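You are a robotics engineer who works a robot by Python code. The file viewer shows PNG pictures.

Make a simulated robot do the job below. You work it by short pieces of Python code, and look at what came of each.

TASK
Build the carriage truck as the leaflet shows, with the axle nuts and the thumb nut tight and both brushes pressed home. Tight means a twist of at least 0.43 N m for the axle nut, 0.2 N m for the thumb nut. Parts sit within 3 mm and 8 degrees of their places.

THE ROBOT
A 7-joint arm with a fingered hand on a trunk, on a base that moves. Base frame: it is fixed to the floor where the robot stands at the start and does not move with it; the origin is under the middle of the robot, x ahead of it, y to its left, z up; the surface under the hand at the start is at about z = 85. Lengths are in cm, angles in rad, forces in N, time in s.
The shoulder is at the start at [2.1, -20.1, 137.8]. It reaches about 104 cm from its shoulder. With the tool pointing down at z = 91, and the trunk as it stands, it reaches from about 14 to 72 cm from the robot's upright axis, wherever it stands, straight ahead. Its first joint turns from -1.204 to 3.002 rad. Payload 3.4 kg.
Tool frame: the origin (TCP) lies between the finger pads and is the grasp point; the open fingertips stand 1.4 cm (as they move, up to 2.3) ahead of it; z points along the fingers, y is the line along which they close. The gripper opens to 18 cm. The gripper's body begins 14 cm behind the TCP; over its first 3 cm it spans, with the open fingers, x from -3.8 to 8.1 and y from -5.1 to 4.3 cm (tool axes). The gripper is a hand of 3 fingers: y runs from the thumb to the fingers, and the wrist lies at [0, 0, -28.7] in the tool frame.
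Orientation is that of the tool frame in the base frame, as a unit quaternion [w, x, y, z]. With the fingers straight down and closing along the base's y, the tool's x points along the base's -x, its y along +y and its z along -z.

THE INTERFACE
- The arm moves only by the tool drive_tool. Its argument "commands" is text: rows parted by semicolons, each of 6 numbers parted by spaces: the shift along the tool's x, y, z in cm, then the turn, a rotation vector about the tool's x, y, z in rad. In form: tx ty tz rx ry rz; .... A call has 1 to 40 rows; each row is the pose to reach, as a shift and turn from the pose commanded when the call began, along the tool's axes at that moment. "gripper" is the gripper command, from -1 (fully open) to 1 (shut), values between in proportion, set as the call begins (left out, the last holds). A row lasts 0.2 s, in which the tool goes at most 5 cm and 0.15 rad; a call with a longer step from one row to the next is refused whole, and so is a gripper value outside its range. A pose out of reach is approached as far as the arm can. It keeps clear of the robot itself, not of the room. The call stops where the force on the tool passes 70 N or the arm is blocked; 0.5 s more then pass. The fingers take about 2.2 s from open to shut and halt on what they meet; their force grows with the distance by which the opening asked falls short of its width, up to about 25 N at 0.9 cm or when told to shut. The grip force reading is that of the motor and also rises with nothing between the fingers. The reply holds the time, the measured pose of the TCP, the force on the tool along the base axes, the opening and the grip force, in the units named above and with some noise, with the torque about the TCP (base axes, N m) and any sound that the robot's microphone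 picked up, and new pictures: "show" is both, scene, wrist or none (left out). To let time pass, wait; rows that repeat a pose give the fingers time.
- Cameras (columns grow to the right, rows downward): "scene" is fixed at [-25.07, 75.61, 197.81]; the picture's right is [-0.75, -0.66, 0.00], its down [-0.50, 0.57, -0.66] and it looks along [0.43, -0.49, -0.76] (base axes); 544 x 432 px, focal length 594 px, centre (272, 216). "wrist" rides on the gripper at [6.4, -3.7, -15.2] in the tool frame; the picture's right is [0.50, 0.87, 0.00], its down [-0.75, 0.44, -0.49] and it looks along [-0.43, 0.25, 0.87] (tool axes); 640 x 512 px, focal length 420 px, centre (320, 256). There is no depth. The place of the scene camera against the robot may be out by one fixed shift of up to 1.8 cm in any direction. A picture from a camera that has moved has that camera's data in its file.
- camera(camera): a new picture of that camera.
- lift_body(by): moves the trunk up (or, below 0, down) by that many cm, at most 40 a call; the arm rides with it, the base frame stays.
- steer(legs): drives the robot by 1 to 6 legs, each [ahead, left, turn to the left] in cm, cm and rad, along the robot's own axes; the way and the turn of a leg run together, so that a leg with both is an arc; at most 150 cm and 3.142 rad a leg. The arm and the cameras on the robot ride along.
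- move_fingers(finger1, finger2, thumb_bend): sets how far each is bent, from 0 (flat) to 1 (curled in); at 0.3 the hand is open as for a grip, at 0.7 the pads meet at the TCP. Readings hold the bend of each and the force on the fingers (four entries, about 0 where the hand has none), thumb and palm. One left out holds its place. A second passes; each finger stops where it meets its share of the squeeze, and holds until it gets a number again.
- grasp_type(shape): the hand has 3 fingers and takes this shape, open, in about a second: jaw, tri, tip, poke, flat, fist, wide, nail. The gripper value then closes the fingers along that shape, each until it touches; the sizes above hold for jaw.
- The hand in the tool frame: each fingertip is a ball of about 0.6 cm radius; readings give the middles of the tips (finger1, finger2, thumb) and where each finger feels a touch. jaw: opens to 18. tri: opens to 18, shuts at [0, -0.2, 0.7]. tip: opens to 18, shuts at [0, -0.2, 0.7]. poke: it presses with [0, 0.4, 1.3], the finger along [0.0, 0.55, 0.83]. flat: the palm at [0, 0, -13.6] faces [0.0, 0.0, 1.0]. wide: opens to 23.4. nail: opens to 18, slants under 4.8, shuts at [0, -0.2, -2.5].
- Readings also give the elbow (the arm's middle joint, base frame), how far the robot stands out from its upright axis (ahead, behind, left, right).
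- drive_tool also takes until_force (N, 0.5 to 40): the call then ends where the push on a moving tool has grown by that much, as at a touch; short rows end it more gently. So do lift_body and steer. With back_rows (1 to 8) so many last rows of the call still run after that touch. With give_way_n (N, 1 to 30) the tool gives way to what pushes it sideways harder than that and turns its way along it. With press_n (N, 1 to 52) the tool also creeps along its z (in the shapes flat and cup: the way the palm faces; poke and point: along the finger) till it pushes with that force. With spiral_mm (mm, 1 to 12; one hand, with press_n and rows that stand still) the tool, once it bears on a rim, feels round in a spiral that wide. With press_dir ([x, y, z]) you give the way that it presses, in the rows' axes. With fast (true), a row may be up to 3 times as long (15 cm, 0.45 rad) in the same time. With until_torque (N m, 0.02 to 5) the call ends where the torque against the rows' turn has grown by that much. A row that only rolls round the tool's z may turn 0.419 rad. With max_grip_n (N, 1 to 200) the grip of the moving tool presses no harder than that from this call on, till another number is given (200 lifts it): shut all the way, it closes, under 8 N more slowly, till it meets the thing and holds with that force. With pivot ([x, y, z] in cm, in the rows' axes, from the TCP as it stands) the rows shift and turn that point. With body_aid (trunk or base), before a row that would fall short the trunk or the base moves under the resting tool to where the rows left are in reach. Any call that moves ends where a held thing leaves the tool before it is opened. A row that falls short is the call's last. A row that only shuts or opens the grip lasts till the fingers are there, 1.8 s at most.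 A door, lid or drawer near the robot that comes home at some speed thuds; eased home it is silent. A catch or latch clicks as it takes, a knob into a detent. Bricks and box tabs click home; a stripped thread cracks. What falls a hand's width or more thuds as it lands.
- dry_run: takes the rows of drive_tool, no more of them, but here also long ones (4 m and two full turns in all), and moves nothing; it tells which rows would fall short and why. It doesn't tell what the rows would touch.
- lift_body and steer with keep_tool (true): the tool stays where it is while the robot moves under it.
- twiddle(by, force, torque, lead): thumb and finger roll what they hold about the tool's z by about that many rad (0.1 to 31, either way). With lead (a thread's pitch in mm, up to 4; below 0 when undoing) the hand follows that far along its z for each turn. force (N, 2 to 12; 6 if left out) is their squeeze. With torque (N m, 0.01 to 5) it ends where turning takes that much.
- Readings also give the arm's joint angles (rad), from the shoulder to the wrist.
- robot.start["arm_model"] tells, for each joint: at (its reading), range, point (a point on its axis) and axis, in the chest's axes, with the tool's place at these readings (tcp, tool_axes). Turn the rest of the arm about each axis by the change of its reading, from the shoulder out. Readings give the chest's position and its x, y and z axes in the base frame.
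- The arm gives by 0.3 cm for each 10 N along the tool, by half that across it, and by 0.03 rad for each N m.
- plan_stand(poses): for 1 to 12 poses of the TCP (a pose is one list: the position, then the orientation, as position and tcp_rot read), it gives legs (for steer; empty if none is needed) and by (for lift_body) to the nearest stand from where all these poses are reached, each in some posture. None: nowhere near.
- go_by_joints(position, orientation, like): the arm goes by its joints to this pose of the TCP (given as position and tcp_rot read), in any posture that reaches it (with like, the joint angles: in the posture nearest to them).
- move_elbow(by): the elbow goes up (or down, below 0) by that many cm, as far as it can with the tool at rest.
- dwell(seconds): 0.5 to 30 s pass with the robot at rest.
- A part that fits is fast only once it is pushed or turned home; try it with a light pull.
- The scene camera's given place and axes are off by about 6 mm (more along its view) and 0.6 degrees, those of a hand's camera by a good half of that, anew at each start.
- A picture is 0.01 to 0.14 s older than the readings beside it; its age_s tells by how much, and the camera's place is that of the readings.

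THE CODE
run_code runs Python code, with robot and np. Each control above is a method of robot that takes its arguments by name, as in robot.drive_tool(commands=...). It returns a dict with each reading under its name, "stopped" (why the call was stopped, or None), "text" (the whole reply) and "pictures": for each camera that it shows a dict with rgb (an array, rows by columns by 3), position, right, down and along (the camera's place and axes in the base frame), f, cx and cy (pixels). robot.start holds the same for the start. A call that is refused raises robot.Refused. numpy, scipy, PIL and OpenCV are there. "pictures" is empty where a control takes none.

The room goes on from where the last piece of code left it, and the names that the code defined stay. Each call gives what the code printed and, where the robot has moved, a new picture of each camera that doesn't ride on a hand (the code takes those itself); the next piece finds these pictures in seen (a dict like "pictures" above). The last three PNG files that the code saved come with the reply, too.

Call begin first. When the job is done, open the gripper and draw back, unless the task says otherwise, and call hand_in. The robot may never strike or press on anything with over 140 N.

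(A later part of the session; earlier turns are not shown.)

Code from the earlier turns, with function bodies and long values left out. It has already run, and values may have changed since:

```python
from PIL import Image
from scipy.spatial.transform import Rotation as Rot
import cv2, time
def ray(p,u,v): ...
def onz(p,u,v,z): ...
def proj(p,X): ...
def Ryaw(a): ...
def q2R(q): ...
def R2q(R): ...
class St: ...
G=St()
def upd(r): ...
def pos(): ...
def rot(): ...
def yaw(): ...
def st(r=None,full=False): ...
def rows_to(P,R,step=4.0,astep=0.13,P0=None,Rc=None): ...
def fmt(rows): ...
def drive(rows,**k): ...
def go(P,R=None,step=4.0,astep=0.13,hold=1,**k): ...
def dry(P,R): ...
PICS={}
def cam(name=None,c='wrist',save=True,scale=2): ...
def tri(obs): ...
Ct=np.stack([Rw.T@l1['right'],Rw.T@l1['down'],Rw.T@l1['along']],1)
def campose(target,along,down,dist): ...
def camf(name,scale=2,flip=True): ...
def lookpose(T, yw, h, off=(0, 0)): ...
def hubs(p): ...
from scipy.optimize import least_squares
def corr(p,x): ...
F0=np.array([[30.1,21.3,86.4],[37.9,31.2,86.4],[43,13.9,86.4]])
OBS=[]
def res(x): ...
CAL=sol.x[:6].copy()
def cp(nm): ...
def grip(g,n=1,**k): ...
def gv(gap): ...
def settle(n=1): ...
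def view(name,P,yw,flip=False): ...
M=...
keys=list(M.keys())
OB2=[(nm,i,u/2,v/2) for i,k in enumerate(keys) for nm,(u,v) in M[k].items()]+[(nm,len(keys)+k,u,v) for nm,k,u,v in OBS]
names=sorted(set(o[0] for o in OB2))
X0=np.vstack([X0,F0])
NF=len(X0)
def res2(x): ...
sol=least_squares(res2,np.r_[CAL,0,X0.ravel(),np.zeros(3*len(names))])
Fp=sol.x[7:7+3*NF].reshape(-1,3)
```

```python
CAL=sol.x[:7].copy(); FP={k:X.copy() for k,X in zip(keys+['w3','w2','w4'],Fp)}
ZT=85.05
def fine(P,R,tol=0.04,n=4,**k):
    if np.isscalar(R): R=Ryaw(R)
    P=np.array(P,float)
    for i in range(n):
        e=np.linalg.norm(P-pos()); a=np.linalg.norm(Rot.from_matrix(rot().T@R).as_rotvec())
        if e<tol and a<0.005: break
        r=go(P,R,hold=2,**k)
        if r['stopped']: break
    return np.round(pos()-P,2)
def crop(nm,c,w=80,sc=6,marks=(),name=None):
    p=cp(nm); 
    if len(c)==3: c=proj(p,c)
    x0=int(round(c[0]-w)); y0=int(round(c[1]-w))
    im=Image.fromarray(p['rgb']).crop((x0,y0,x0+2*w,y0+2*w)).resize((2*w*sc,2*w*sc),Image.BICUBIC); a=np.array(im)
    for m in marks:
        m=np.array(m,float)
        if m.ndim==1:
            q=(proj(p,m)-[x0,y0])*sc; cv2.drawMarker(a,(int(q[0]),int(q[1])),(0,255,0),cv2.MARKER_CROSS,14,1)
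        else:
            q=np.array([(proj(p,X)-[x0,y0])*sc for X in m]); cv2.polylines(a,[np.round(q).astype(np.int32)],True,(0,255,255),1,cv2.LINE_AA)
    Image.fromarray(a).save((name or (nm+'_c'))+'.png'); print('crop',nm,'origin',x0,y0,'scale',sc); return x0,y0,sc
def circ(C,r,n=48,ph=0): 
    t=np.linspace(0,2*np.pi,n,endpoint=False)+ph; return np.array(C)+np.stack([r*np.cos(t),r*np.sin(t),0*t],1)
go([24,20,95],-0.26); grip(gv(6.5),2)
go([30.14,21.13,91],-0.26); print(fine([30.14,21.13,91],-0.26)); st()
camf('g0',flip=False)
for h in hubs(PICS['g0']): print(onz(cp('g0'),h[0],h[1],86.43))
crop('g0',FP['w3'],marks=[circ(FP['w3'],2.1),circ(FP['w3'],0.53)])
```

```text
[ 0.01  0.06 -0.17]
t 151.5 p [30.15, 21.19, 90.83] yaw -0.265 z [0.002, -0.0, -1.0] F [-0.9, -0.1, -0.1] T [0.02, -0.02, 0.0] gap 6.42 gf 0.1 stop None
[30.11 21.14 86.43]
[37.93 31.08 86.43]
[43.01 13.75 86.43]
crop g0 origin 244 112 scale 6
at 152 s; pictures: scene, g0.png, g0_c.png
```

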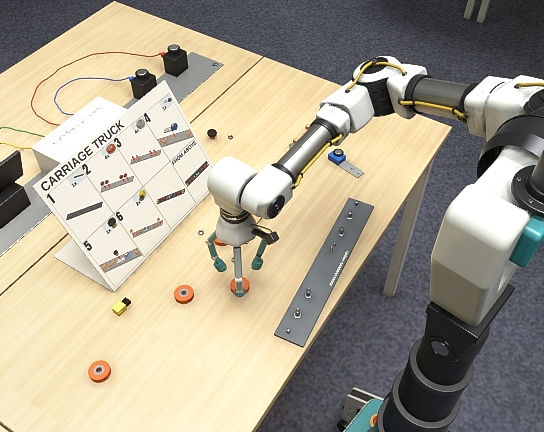

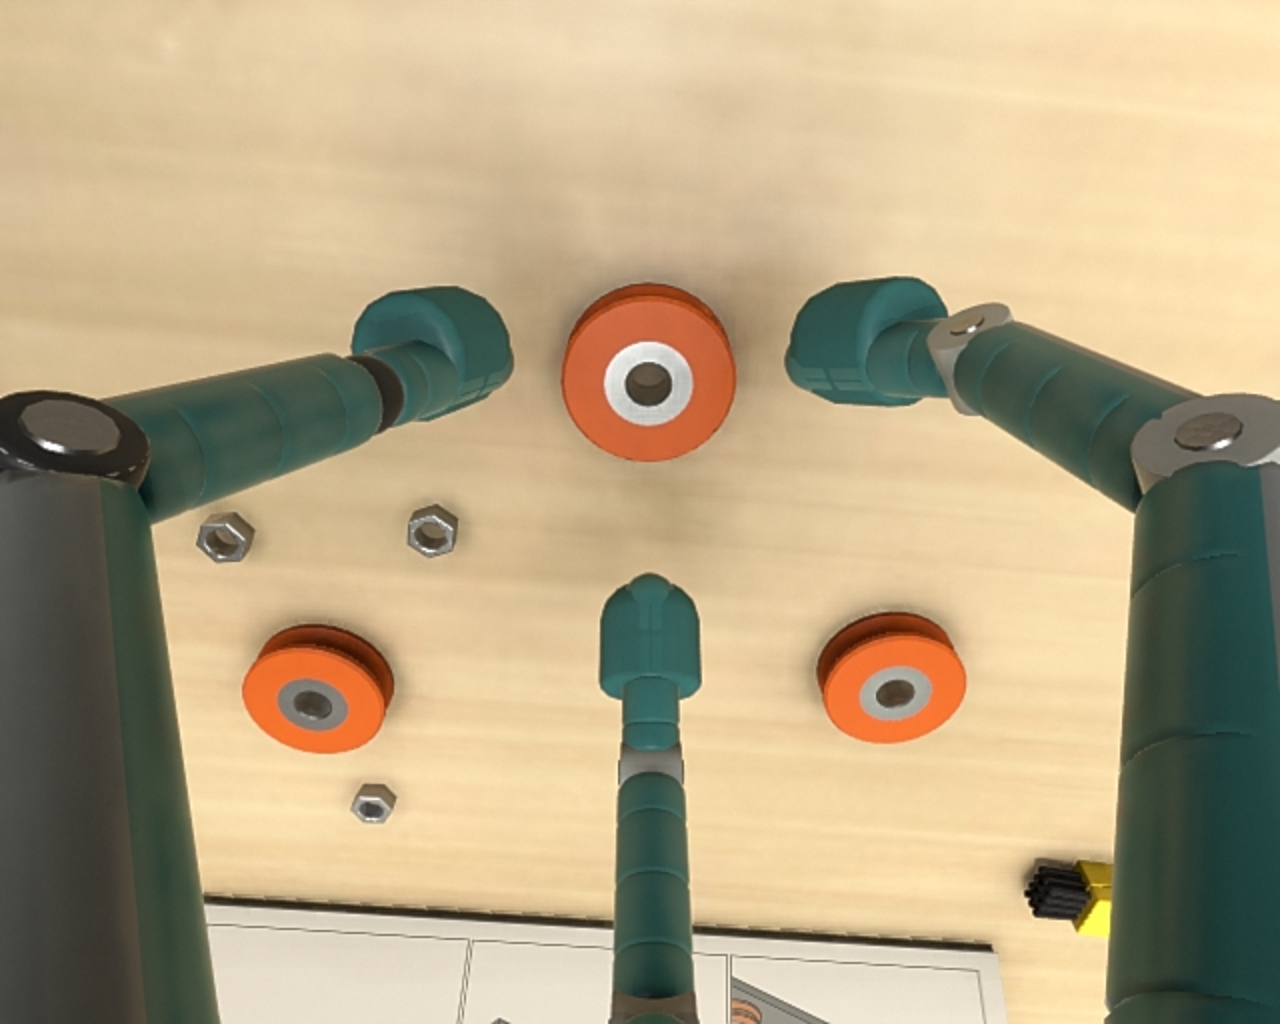

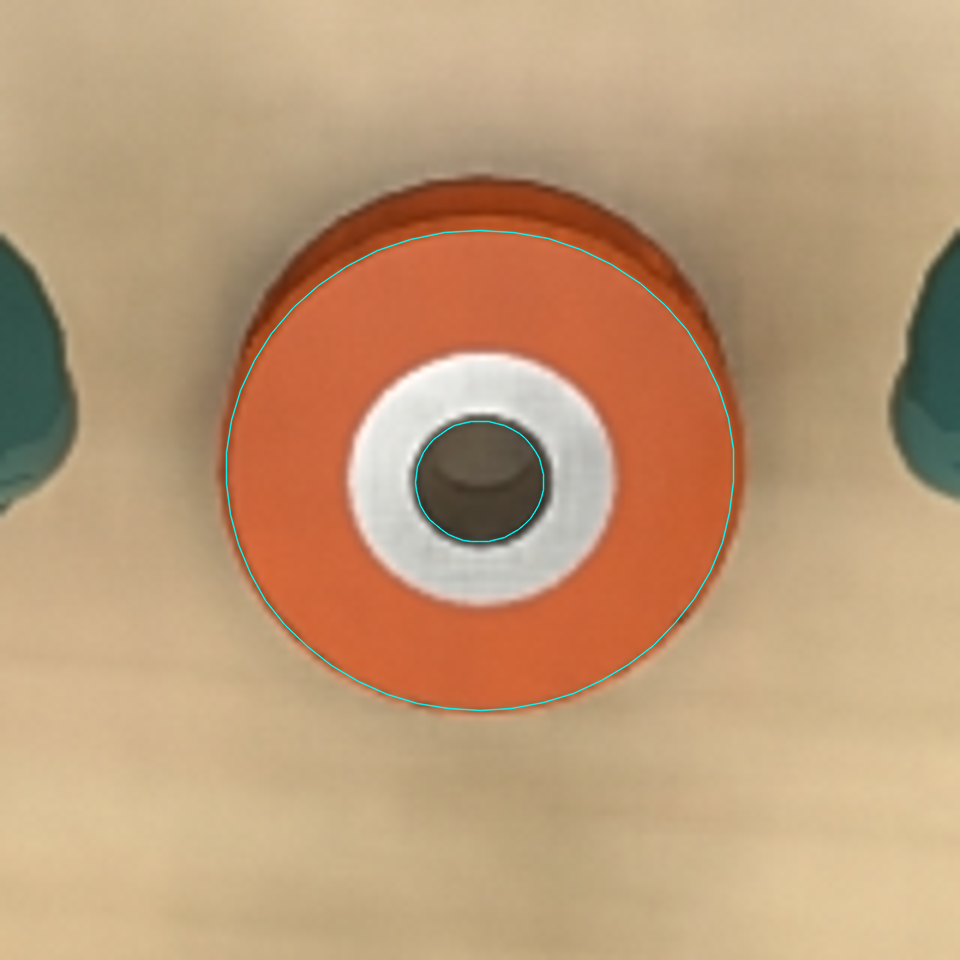

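```python
P=np.array([30.12,21.14,88.0])
go(P,-0.26,step=1.0,hold=2); st()
for i in range(5):
    go(P,-0.26,hold=2); print(pos()-P,G.r['time'],G.r['chest position'],G.r['joint angles'])
```

```text
t 152.6 p [30.13, 21.18, 88.03] yaw -0.257 z [-0.002, 0.002, -1.0] F [-0.3, -0.1, 0.1] T [0.0, 0.02, -0.02] gap 6.42 gf 0.0 stop None
[ 0.14 -0.17  0.11] 153.3 [-14.67, 11.79, 138.43] [1.18, 0.241, -1.73, 1.799, 1.136, -1.426, 0.307]
[-0.04 -0.06 -0.08] 154.0 [-14.67, 11.79, 138.43] [1.178, 0.239, -1.73, 1.798, 1.134, -1.426, 0.318]
[-0.09 -0.01 -0.04] 154.7 [-14.67, 11.79, 138.43] [1.18, 0.234, -1.733, 1.798, 1.131, -1.429, 0.314]
[-0.02  0.14  0.1 ] 155.4 [-14.67, 11.78, 138.43] [1.18, 0.237, -1.726, 1.794, 1.14, -1.426, 0.305]
[ 0.05  0.07 -0.01] 156.1 [-14.67, 11.8, 138.43] [1.178, 0.236, -1.73, 1.796, 1.133, -1.429, 0.319]
at 156 s; pictures: scene
```

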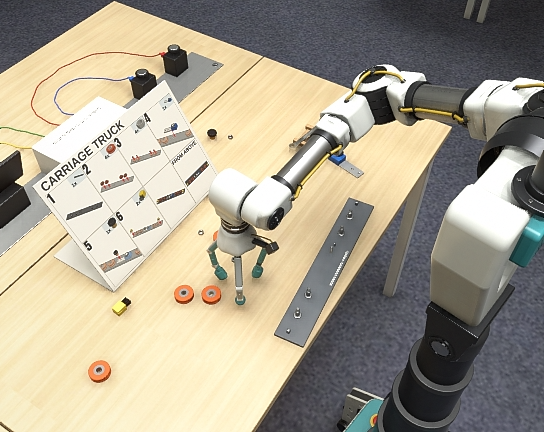

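```python
camf('g1',flip=False)
for h in hubs(PICS['g1']): print(onz(cp('g1'),h[0],h[1],86.43))
st(full=True)
Image.fromarray(seen['scene']['rgb']).crop((130,180,380,380)).resize((1250,1000),Image.BICUBIC).save('sc.png')
```

```text
[33.28 27.13 86.43]
[40.57 14.51 86.43]
[37.98 31.11 86.43]
[43.03 13.76 86.43]
t 156.1 p [30.17, 21.21, 87.99] yaw -0.265 z [0.002, -0.002, -1.0] F [-0.2, 0.1, -0.7] T [-0.01, -0.01, 0.01] gap 6.42 gf 0.1 stop None
time: 156.1
position: [30.17, 21.21, 87.99]
tcp_rot: [0.001, 0.132, 0.991, -0.001]
wrist_force: [-0.2, 0.1, -0.7]
mean force: [0.01, -0.24, 0.12]
wrist_torque: [-0.01, -0.01, 0.01]
finger_gap: 6.42
finger_force: 0.1
shape: jaw
bend: [0.56, 0.56, 0.56]
finger forces: [0.0, 0.0, 0.1, 0.1, 0.0, 0.0]
fingertips: [[3.27, 1.88, 0.7], [-3.34, 1.98, 0.7], [-0.01, -3.95, 0.67]]
joint angles: [1.178, 0.236, -1.73, 1.796, 1.133, -1.429, 0.319]
elbow: [21.97, -14.12, 123.27]
joints allow a turn about the tool's z of: [3.316, -3.316]
trunk travel left (down, up): [-49.0, 5.2]
robot x, y, heading: [-15.32, 12.08, 0.001]
stands out: [53.0, 27.2, 26.7, 32.3]
chest position: [-14.67, 11.8, 138.43]
chest axes: [[1.0, 0.0002, -0.0045], [-0.0002, 1.0, 0.0021], [0.0045, -0.0021, 1.0]]
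at 156 s; pictures: g1.png, sc.png
```

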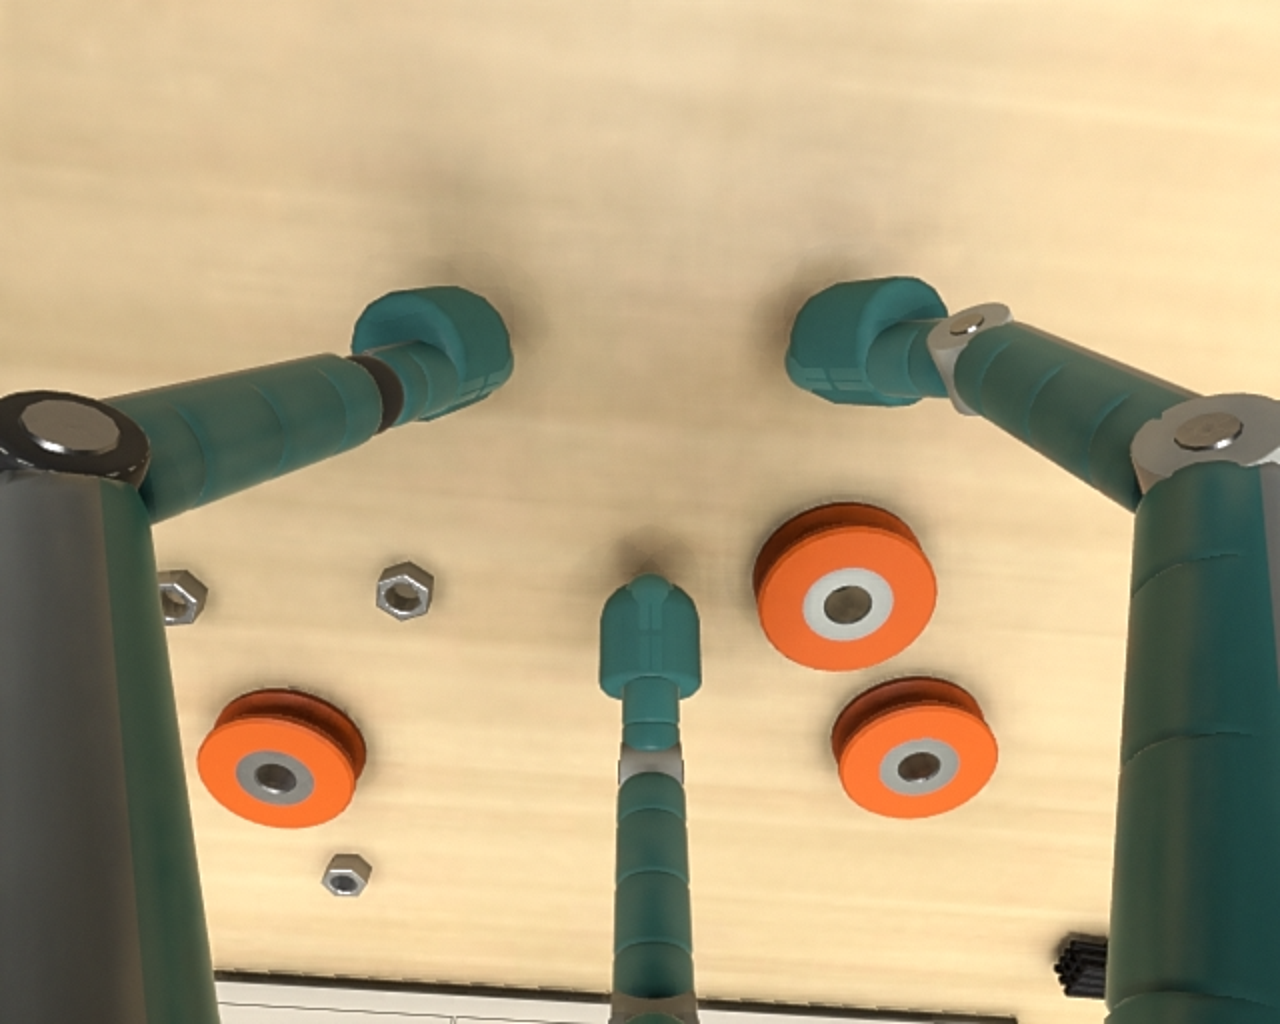

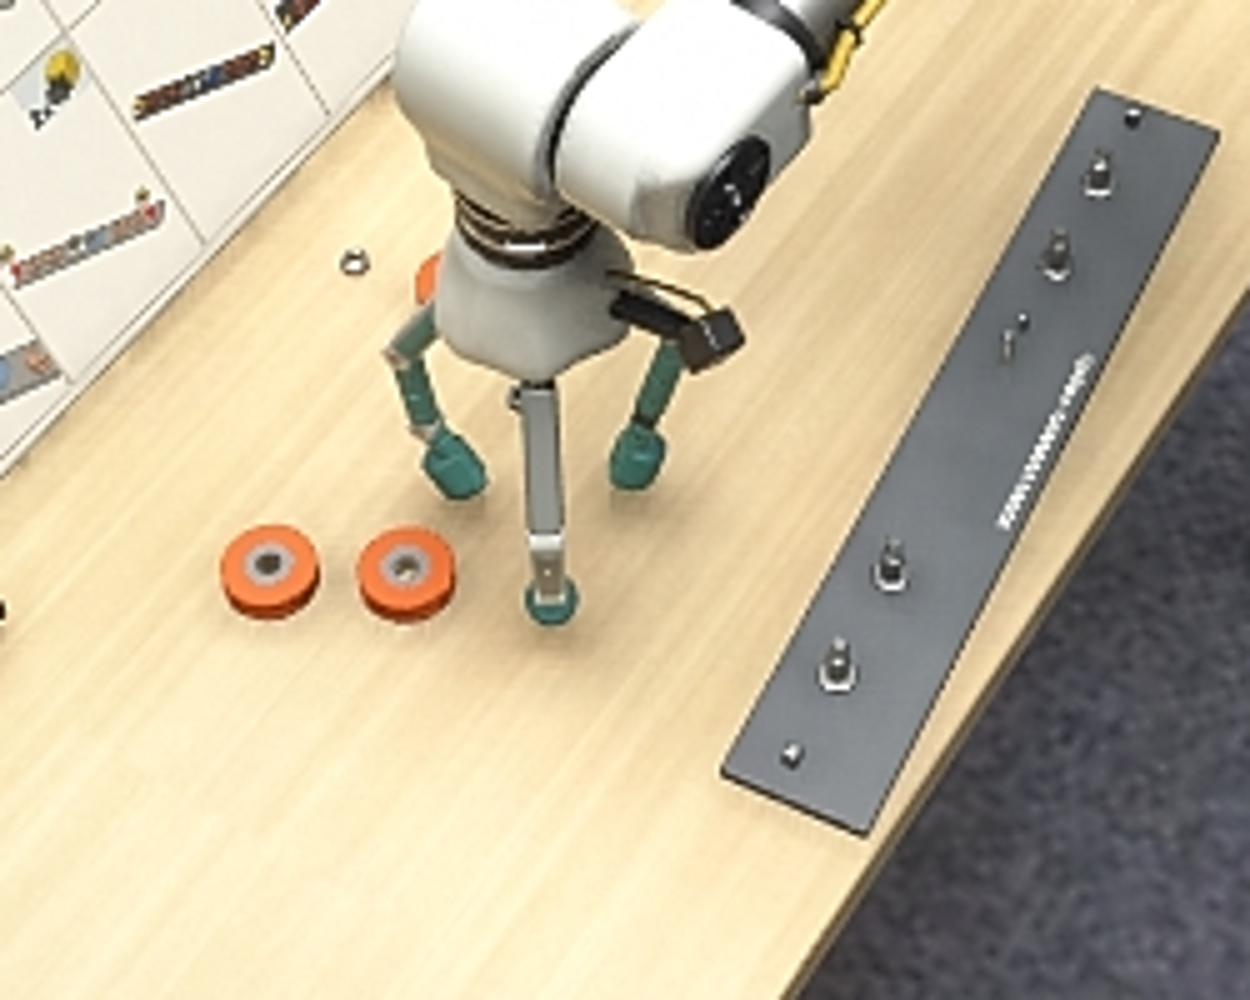

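```python
go([30.1,21.1,93],-0.26)
def rv(): return Rot.from_matrix(rot()@Ryaw(-0.26).T).as_rotvec()*100
for dz,nr in [(0.02,1)]*4+[(0.1,1)]*4+[(0.3,1)]*3+[(-0.3,4)]*3+[(0,2)]*2:
    drive([[0,0,dz,0,0,0]]*nr); a=pos(); settle(); print(dz,nr,a,pos(),rv())
```

```text
0.02 1 [29.94 21.1  93.01] [29.96 21.1  93.01] [ 0.15 -0.42  0.34]
0.02 1 [29.99 21.09 93.02] [29.99 21.08 93.02] [ 0.15 -0.42  0.34]
0.02 1 [29.99 21.08 93.02] [29.99 21.08 93.02] [ 0.15 -0.42  0.34]
0.02 1 [29.99 21.08 93.02] [29.99 21.08 93.02] [ 0.15 -0.42  0.34]
0.1 1 [30.11 21.07 92.86] [30.11 21.06 92.85] [ 0.15 -0.42  0.34]
0.1 1 [29.96 21.14 92.68] [29.95 21.15 92.67] [ 0.15 -0.42  0.34]
0.1 1 [30.13 21.06 92.71] [30.12 21.07 92.7 ] [ 0.15 -0.42  0.34]
0.1 1 [29.86 21.1  92.51] [29.96 21.17 92.47] [ 0.15 -0.42  0.34]
0.3 1 [29.93 21.15 92.17] [29.97 21.13 92.18] [ 0.15 -0.42  0.34]
0.3 1 [29.98 21.09 91.95] [29.98 21.09 91.94] [ 0.15 -0.42  0.34]
0.3 1 [29.96 21.16 91.49] [29.96 21.16 91.48] [ 0.15 -0.42  0.34]
-0.3 4 [30.02 20.99 91.85] [30.02 20.99 91.85] [ 0.15 -0.42  0.34]
-0.3 4 [30.06 20.88 92.18] [30.06 20.89 92.18] [ 0.15 -0.42  0.34]
-0.3 4 [29.97 20.95 92.4 ] [29.98 20.95 92.4 ] [ 0.15 -0.42  0.34]
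0 2 [29.98 20.95 92.4 ] [29.98 20.95 92.4 ] [ 0.15 -0.42  0.34]
0 2 [29.98 20.95 92.4 ] [29.98 20.95 92.4 ] [ 0.15 -0.42  0.34]
at 174 s; pictures: scene
```

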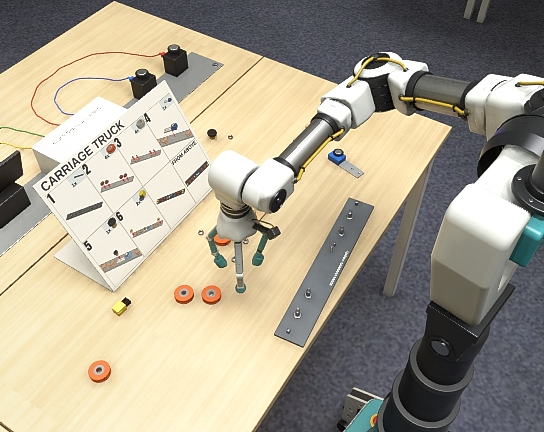

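```python
G.cP=pos(); G.cR=rot()
def rvec(R): return Rot.from_matrix(R).as_rotvec()
def rmat(w): return Rot.from_rotvec(w).as_matrix()
def sync(rotation=True):
    G.cP=pos()
    if rotation: G.cR=rot()
def drive(rows,free=True,**k):
    rows=[np.array(r,float) for r in rows]
    r=upd(robot.drive_tool(commands=fmt(rows),**k)); l=rows[-1]
    turned=max(np.linalg.norm(x[3:]) for x in rows)>0.002
    if r['stopped'] or any(x in k for x in('press_n','give_way_n','pivot','body_aid')):
        sync(turned or 'give_way_n' in k)
    else:
        G.cP=G.cP+G.cR@l[:3]; G.cR=G.cR@rmat(l[3:])
        if free:
            if np.linalg.norm(l[:3])>0.05:
                e=pos()-G.cP; G.cP=G.cP+e*(0.35 if np.linalg.norm(e)<0.4 else 0.8)
            if turned:
                e=rvec(G.cR.T@rot()); G.cR=G.cR@rmat(e*(0.3 if np.linalg.norm(e)<0.025 else 0.8))
    return r
def go(P,R=None,step=4.0,astep=0.13,hold=1,free=True,**k):
    if R is None: R=G.cR
    elif np.isscalar(R): R=Ryaw(R)
    if np.linalg.norm(rvec(G.cR.T@R))<0.003: R=G.cR
    rows=rows_to(P,R,step,astep,G.cP,G.cR); rows+= [rows[-1]]*hold
    r=drive(rows,free=free,**k)
    if r['stopped']: print('STOPPED',r['stopped'])
    return r
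def up(dz,step=1.0,**k): return go(G.cP+[0,0,dz],None,step=step,**k)
def findwheel(nm,near,z=86.43):
    L=[onz(cp(nm),h[0],h[1],z) for h in hubs(PICS[nm]) if h[2]>150]
    return min(L,key=lambda X:np.linalg.norm(X[:2]-near[:2]))
W=np.array([33.28,27.13,86.43])
go([W[0],W[1],92],-0.87); go([W[0],W[1],89],-0.87,step=1.5); settle(); camf('g2',flip=False); W2=findwheel('g2',W); print(W2); st()
if np.linalg.norm(W2-W)<0.5:
    go([W2[0],W2[1],86.75],None,step=0.6,until_force=5); settle(); st(); camf('g3',flip=False); print(findwheel('g3',W))
```

```text
[33.31 27.14 86.43]
t 177.6 p [33.22, 27.09, 89.01] yaw -0.871 z [-0.002, 0.001, -1.0] F [0.3, -1.0, 0.3] T [0.01, -0.01, 0.02] gap 6.42 gf 0.1 stop None
t 179.5 p [33.24, 27.14, 86.69] yaw -0.871 z [-0.002, 0.001, -1.0] F [0.3, 0.2, -0.2] T [-0.01, 0.01, 0.01] gap 6.42 gf 0.1 stop None
[33.34 27.11 86.43]
at 179 s; pictures: scene, g2.png, g3.png
```

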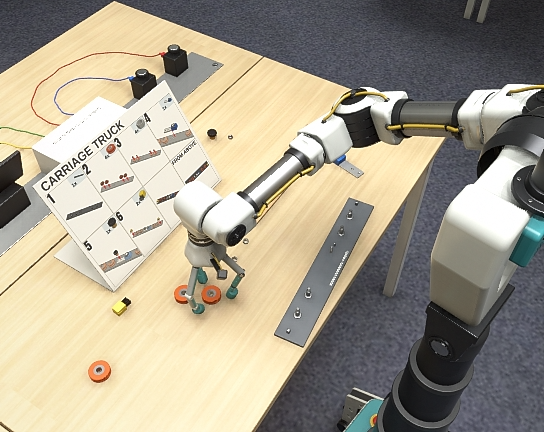

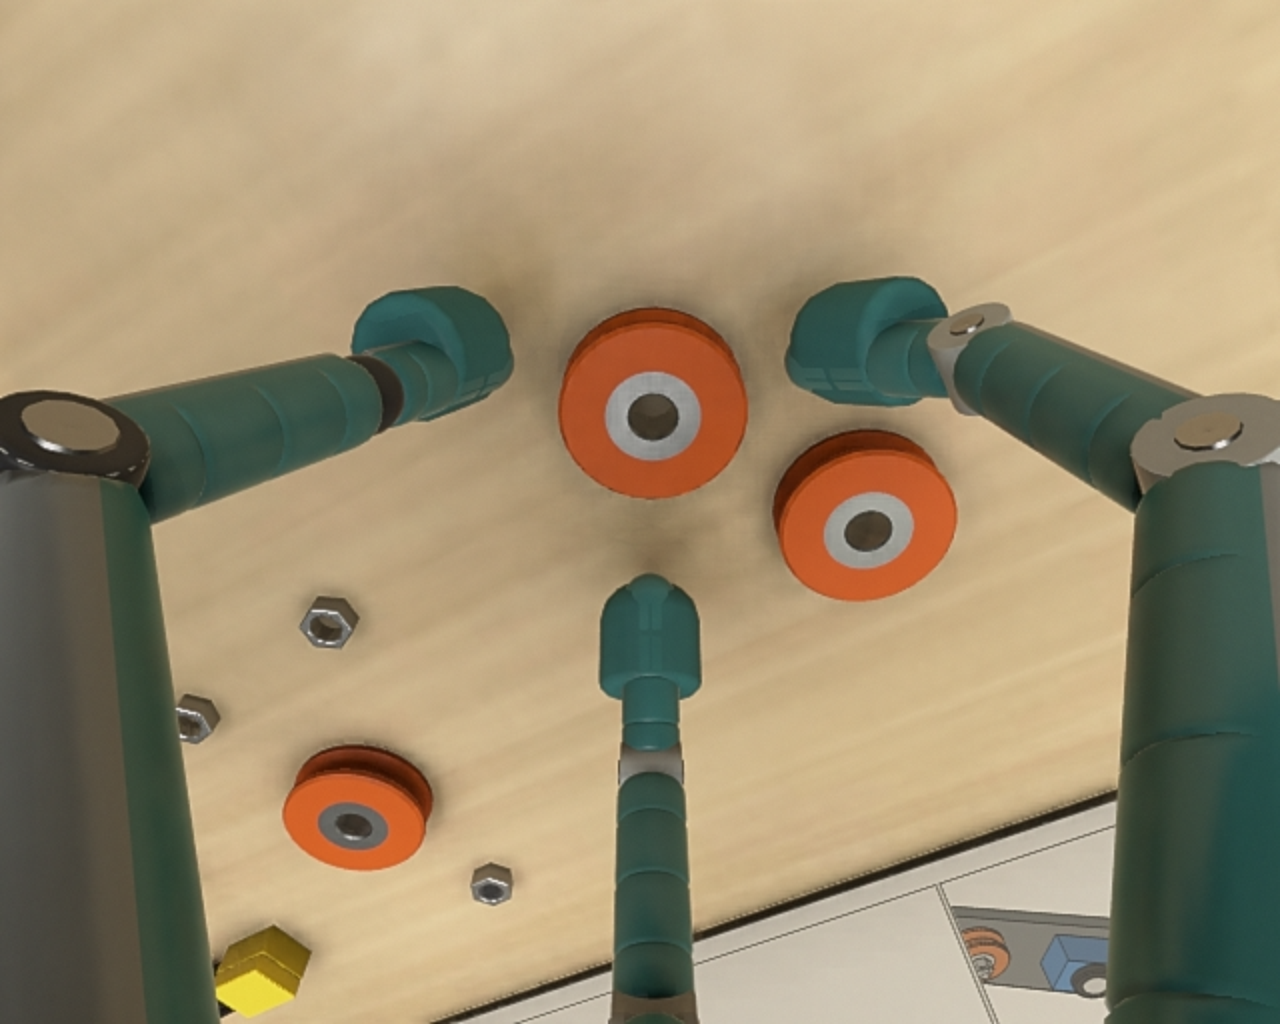

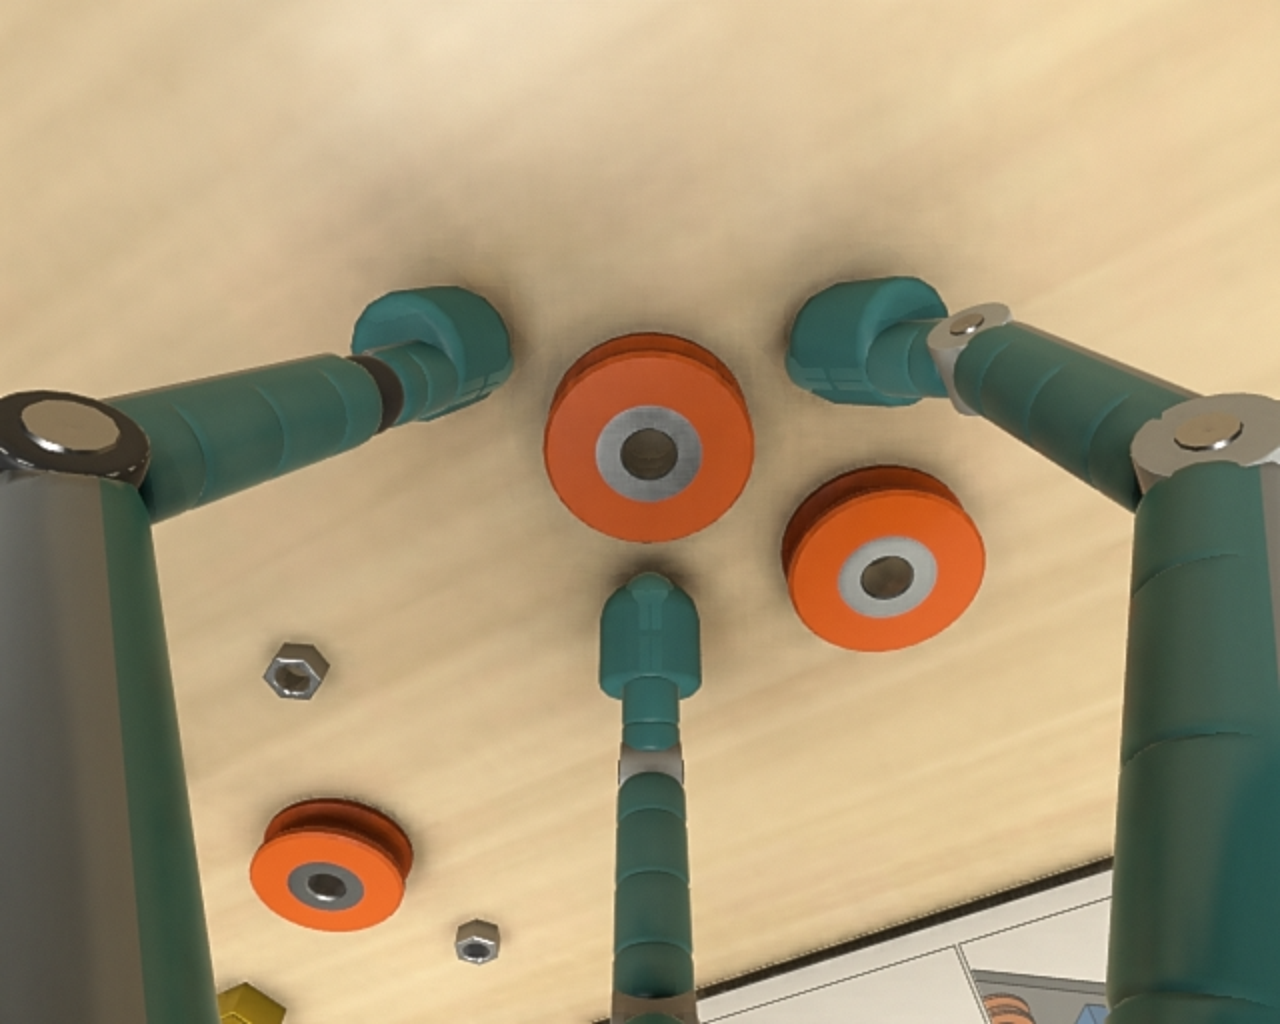

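```python
def fs(): r=G.r; print('   tips',r['fingertips'],'ff',r['finger forces'],'gap',r['finger_gap'],'gf',r['finger_force'], {k:v for k,v in r.items() if 'sound' in k or 'mean' in k or 'touch' in k})
def totool(X,p=None):
    if p is None: return rot().T@(X-pos())
    p=PICS[p] if isinstance(p,str) else p; return p['R'].T@(X-p['tcp'])
grip(1,3,max_grip_n=12); st(); fs()
camf('g4',flip=False); X=findwheel('g4',W); print(X,totool(X)); zt=totool(X)[2]
up(1.5,step=0.5); up(4); settle(); st(); fs()
camf('g5',flip=False); X=findwheel('g5',pos(),pos()[2]-zt); print(totool(X), hubs(PICS['g5']))
```

```text
t 181.2 p [33.24, 27.13, 86.68] yaw -0.871 z [-0.002, 0.001, -1.0] F [-0.1, 0.4, -0.2] T [-0.01, 0.0, 0.02] gap 3.94 gf 8.7 stop None
   tips [[2.14, 1.26, 0.7], [-2.41, 1.45, 0.73], [-0.03, -2.54, 0.64]] ff [8.6, 8.7, 0.0, 0.0, 8.8, 0.1] gap 3.94 gf 8.7 {'mean force': [0.01, 0.1, 0.09], 'touch': [[1.64, 1.1, 0.67], [-2.05, 1.13, 0.69], [0.12, -2.1, 0.6]]}
[33.57 27.05 86.43] [-0.27  0.2   0.25]
t 184.7 p [33.39, 27.31, 92.24] yaw -0.871 z [-0.001, 0.003, -1.0] F [-0.2, 0.7, -0.9] T [0.0, 0.0, -0.03] gap 3.94 gf 8.7 stop None
   tips [[2.14, 1.26, 0.7], [-2.41, 1.45, 0.73], [-0.04, -2.56, 0.68]] ff [7.8, 7.6, 0.0, 0.0, 8.0, 0.0] gap 3.94 gf 8.7 {'mean force': [-0.21, 0.04, -0.29], 'touch': [[1.68, 1.0, 0.7], [-2.1, 1.06, 0.76], [0.07, -2.14, 0.69]]}
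[-0.23  0.02  0.25] [(np.float64(324.292611927532), np.float64(230.99052209854807), np.float64(1969.6847826086957)), (np.float64(188.0951889930906), np.float64(373.21385347202363), np.float64(558.2436974789915))]
at 185 s; pictures: scene, g4.png, g5.png
```

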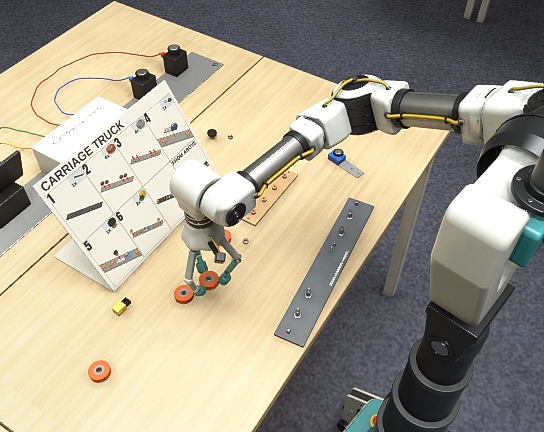

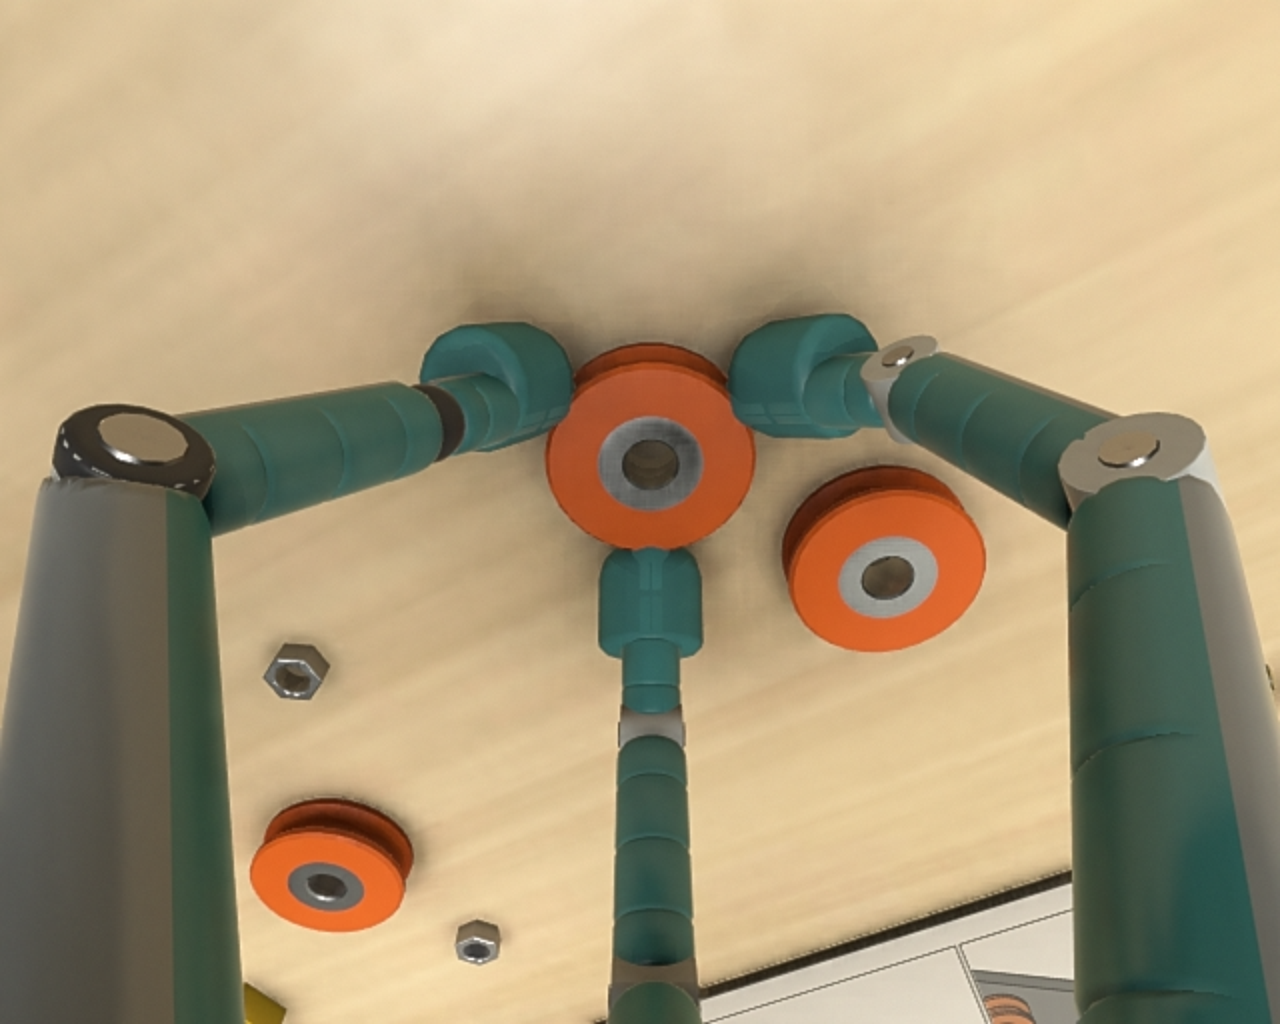

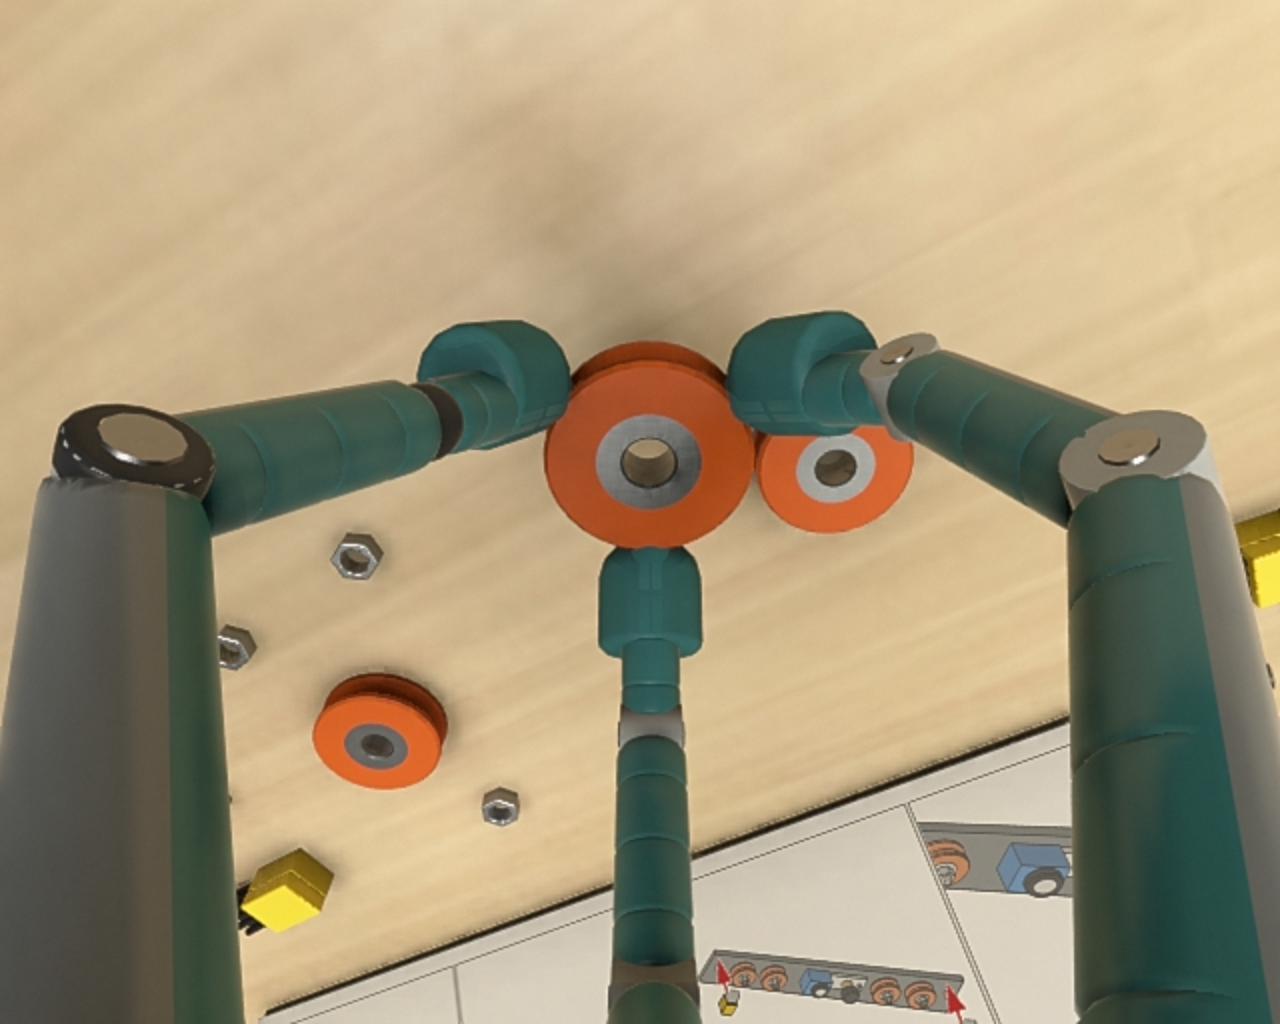

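```python
np.set_printoptions(precision=3)
for nm,p in PICS.items():
    Cw=np.stack([p['right'],p['down'],p['along']],1)
    print(nm,p['R'].T@(p['position']-p['tcp']), rvec((p['R']@Ct).T@Cw)*100)
for i in range(3):
    settle(); p,_=camf('t'); print(pos(),p['position'],p['R'].T@(p['position']-p['tcp']))
```

```text
l1 [  6.574  -3.743 -15.103] [0. 0. 0.]
l2 [  6.537  -3.618 -15.193] [ 0.118  0.24  -0.089]
l3 [  6.58   -3.854 -15.312] [-0.039  0.279 -0.294]
l4 [  6.478  -3.656 -15.291] [-0.117  0.268 -0.04 ]
c0 [  6.495  -3.719 -15.182] [-0.026  0.074  0.262]
c1 [  6.4    -3.663 -15.159] [0.268 0.184 0.041]
c2 [  6.595  -3.801 -15.133] [ 0.242  0.158 -0.051]
c3 [  6.514  -3.782 -15.257] [ 0.011  0.26  -0.164]
c4 [  6.478  -3.581 -15.132] [ 0.164 -0.161 -0.035]
c5 [  6.358  -3.679 -15.276] [-0.129  0.228  0.159]
c6 [  6.364  -3.358 -15.175] [ 0.04  -0.101 -0.195]
h_jaw [  6.558  -3.751 -15.195] [ 0.009  0.178 -0.177]
h_tip [  6.558  -3.751 -15.205] [ 0.009  0.178 -0.177]
h_nail [  6.558  -3.751 -15.205] [ 0.009  0.178 -0.177]
p0 [  6.324  -3.727 -15.208] [-0.005  0.309  0.174]
p1 [  6.424  -3.663 -15.086] [ 0.228 -0.072  0.053]
p2 [  6.444  -3.703 -15.268] [0.235 0.384 0.078]
d0 [  6.406  -3.844 -15.305] [ 0.135  0.302 -0.165]
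p3 [  6.478  -3.59  -15.211] [0.11  0.115 0.125]
p4 [  6.253  -3.699 -15.035] [0.177 0.248 0.058]
q0 [  6.336  -3.757 -15.259] [0.289 0.435 0.017]
q1 [  6.395  -3.632 -15.123] [-0.136  0.047  0.014]
q2 [  6.369  -3.581 -15.442] [0.092 0.176 0.193]
q3 [  6.571  -3.654 -15.109] [0.173 0.09  0.096]
q4 [  6.463  -3.668 -15.172] [ 0.07   0.069 -0.065]
q5 [  6.303  -3.727 -15.081] [-0.007 -0.03  -0.06 ]
g0 [  6.479  -3.73  -15.254] [0.301 0.07  0.001]
g1 [  6.588  -3.728 -15.188] [0.156 0.21  0.123]
g2 [  6.484  -3.753 -15.195] [-0.043  0.226  0.066]
g3 [  6.339  -3.627 -15.285] [0.105 0.268 0.167]
g4 [  6.339  -3.627 -15.285] [0.103 0.25  0.167]
g5 [  6.397  -3.745 -15.327] [ 0.124  0.134 -0.018]
[33.38 27.31 92.24] [ 26.41  29.75 107.58] [  6.397  -3.745 -15.327]
[33.38 27.31 92.24] [ 26.41  29.75 107.58] [  6.397  -3.745 -15.327]
[33.38 27.31 92.24] [ 26.41  29.75 107.58] [  6.397  -3.745 -15.327]
at 186 s; pictures: scene, t.png
```

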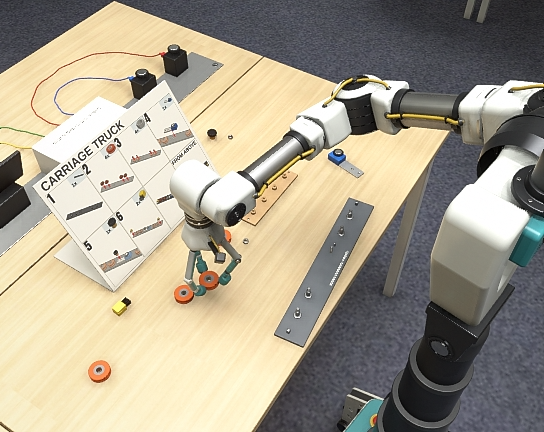

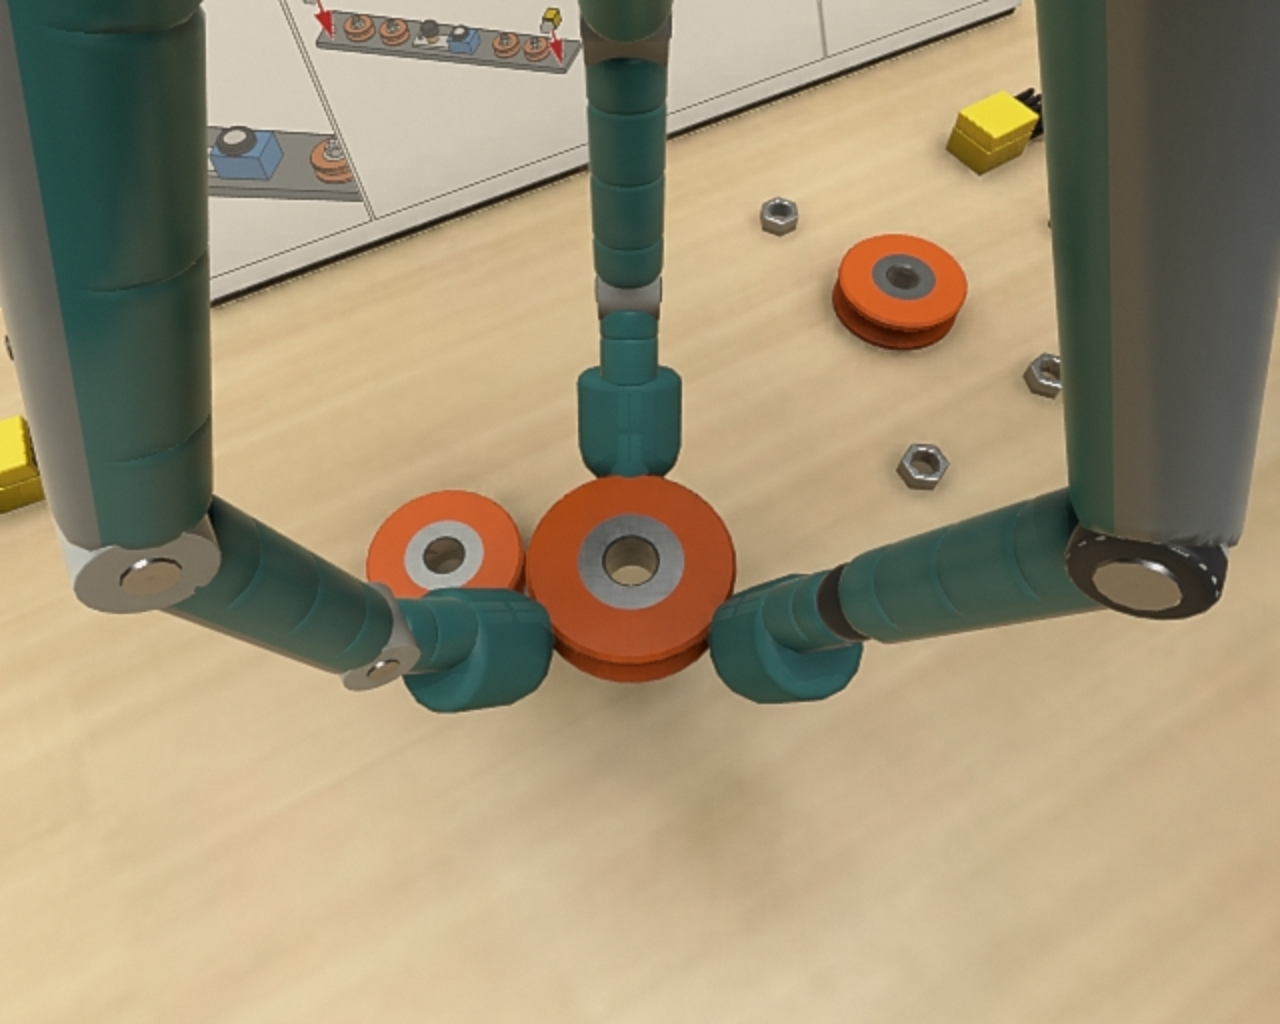

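```python
for d in [(0,0,-.5),(0,0,.5),(.5,0,0),(-.5,0,0),(0,.5,0),(0,-.5,0),(0,0,-3),(3,0,0)]:
    d=np.r_[d,0,0,0]; drive([d,d],free=False); drive([-d,-d],free=False); settle()
    p=robot.camera(camera='wrist')['pictures']['wrist']
    print(d[:3],pos(),p['position'],[np.round(h[:2],2).tolist() for h in hubs(p)])
```

```text
[ 0.   0.  -0.5] [33.37 27.17 92.36] [ 26.29  29.71 107.55] [[323.31, 230.44], [188.23, 374.09]]
[0.  0.  0.5] [33.4  27.12 92.28] [ 26.44  29.7  107.46] [[323.29, 230.43], [187.89, 373.29]]
[0.5 0.  0. ] [33.38 27.34 92.37] [ 26.42  29.81 107.46] [[323.14, 229.49], [186.68, 373.49]]
[-0.5  0.   0. ] [33.35 27.18 92.16] [ 26.39  29.84 107.48] [[323.47, 230.49], [188.31, 373.52]]
[0.  0.5 0. ] [33.45 27.31 92.27] [ 26.45  29.87 107.46] [[323.39, 230.46], [187.15, 373.39]]
[ 0.  -0.5  0. ] [33.35 27.16 92.27] [ 26.31  29.8  107.54] [[323.41, 230.51], [188.08, 372.78]]
[ 0  0 -3] [33.26 27.31 92.27] [ 26.27  29.75 107.41] [[323.51, 230.15], [418.64, 236.15], [188.69, 375.24]]
[3 0 0] [33.12 27.29 92.24] [ 26.17  29.78 107.5 ] [[323.73, 230.44], [419.56, 237.99], [189.62, 376.43]]
at 202 s; pictures: scene
```

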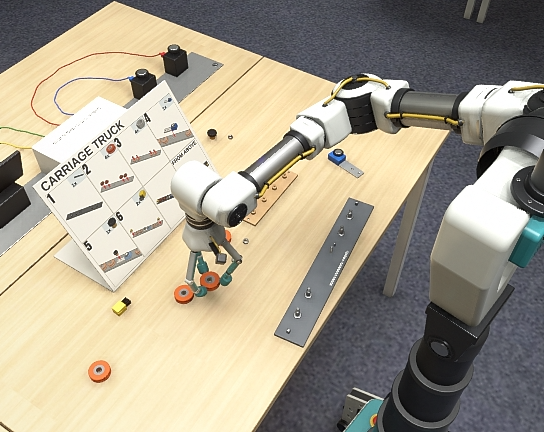

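```python
Ps=np.array([p['R'].T@(p['position']-p['tcp']) for p in PICS.values()]); 
Ws=np.array([rvec((p['R']@Ct).T@np.stack([p['right'],p['down'],p['along']],1)) for p in PICS.values()])
U,_,V=np.linalg.svd(Ct@rmat(Ws.mean(0))); Cm=U@V
TC=corr(dict(position=Ps.mean(0),right=Cm[:,0],down=Cm[:,1],along=Cm[:,2],f=419.9,cx=320.,cy=256.),CAL); print(TC)
np.set_printoptions(precision=2)
def cp(nm):
    # camera in the base frame, built from the best estimate of the tool pose
    p=PICS[nm] if isinstance(nm,str) else nm
    if 'eP' not in p: return corr(p,CAL)
    q=dict(p); R=p['eR']; q['position']=p['eP']+R@TC['position']; q['f']=TC['f']
    for k in('right','down','along'): q[k]=R@TC[k]
    return q
def camf(name,scale=2,flip=False,save=True):
    p=robot.camera(camera='wrist')['pictures']['wrist']
    p['tcp']=pos(); p['R']=rot(); PICS[name]=p
    U,_,V=np.linalg.svd(np.stack([p['right'],p['down'],p['along']],1)@Cm.T); Rc=U@V
    p['eR']=p['R']@rmat(0.5*rvec(p['R'].T@Rc)); p['eP']=0.5*(p['tcp']+p['position']-p['eR']@Ps.mean(0))
    if save:
        im=Image.fromarray(p['rgb']); im=im.resize((im.width*scale,im.height*scale),Image.BICUBIC)
        if flip: im=im.rotate(180)
        im.save(name+'.png')
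    return p,None
def heldwheel(nm,zt=0.05):
    h=max(hubs(PICS[nm]),key=lambda h:h[2]); return onz(TC,h[0],h[1],zt)
go([24,22,95],-0.26); go([FP['a1'][0]+3.5,FP['a1'][1]-0.9,92],-0.26); 
go([FP['a1'][0]+3.5,FP['a1'][1]-0.9,91],-0.26,step=1); settle(); camf('g6'); off=heldwheel('g6'); print(off); st()
crop('g6',FP['a1'],w=60,sc=8,marks=[circ(FP['a1'],0.32),circ(FP['b1'],0.85)])
```

```text
{'position': array([  6.449,  -3.861, -15.237]), 'right': array([0.497, 0.868, 0.003]), 'down': array([-0.753,  0.433, -0.496]), 'along': array([-0.431,  0.244,  0.869]), 'f': np.float64(419.2533696517355), 'cx': 320.0, 'cy': 256.0}
[-0.05 -0.01  0.05]
t 206.9 p [18.97, 17.48, 91.02] yaw -0.263 z [-0.006, 0.001, -1.0] F [0.7, -0.1, -0.7] T [0.0, -0.01, -0.04] gap 3.98 gf 8.2 stop None
crop g6 origin 305 76 scale 8
at 207 s; pictures: scene, g6.png, g6_c.png
```

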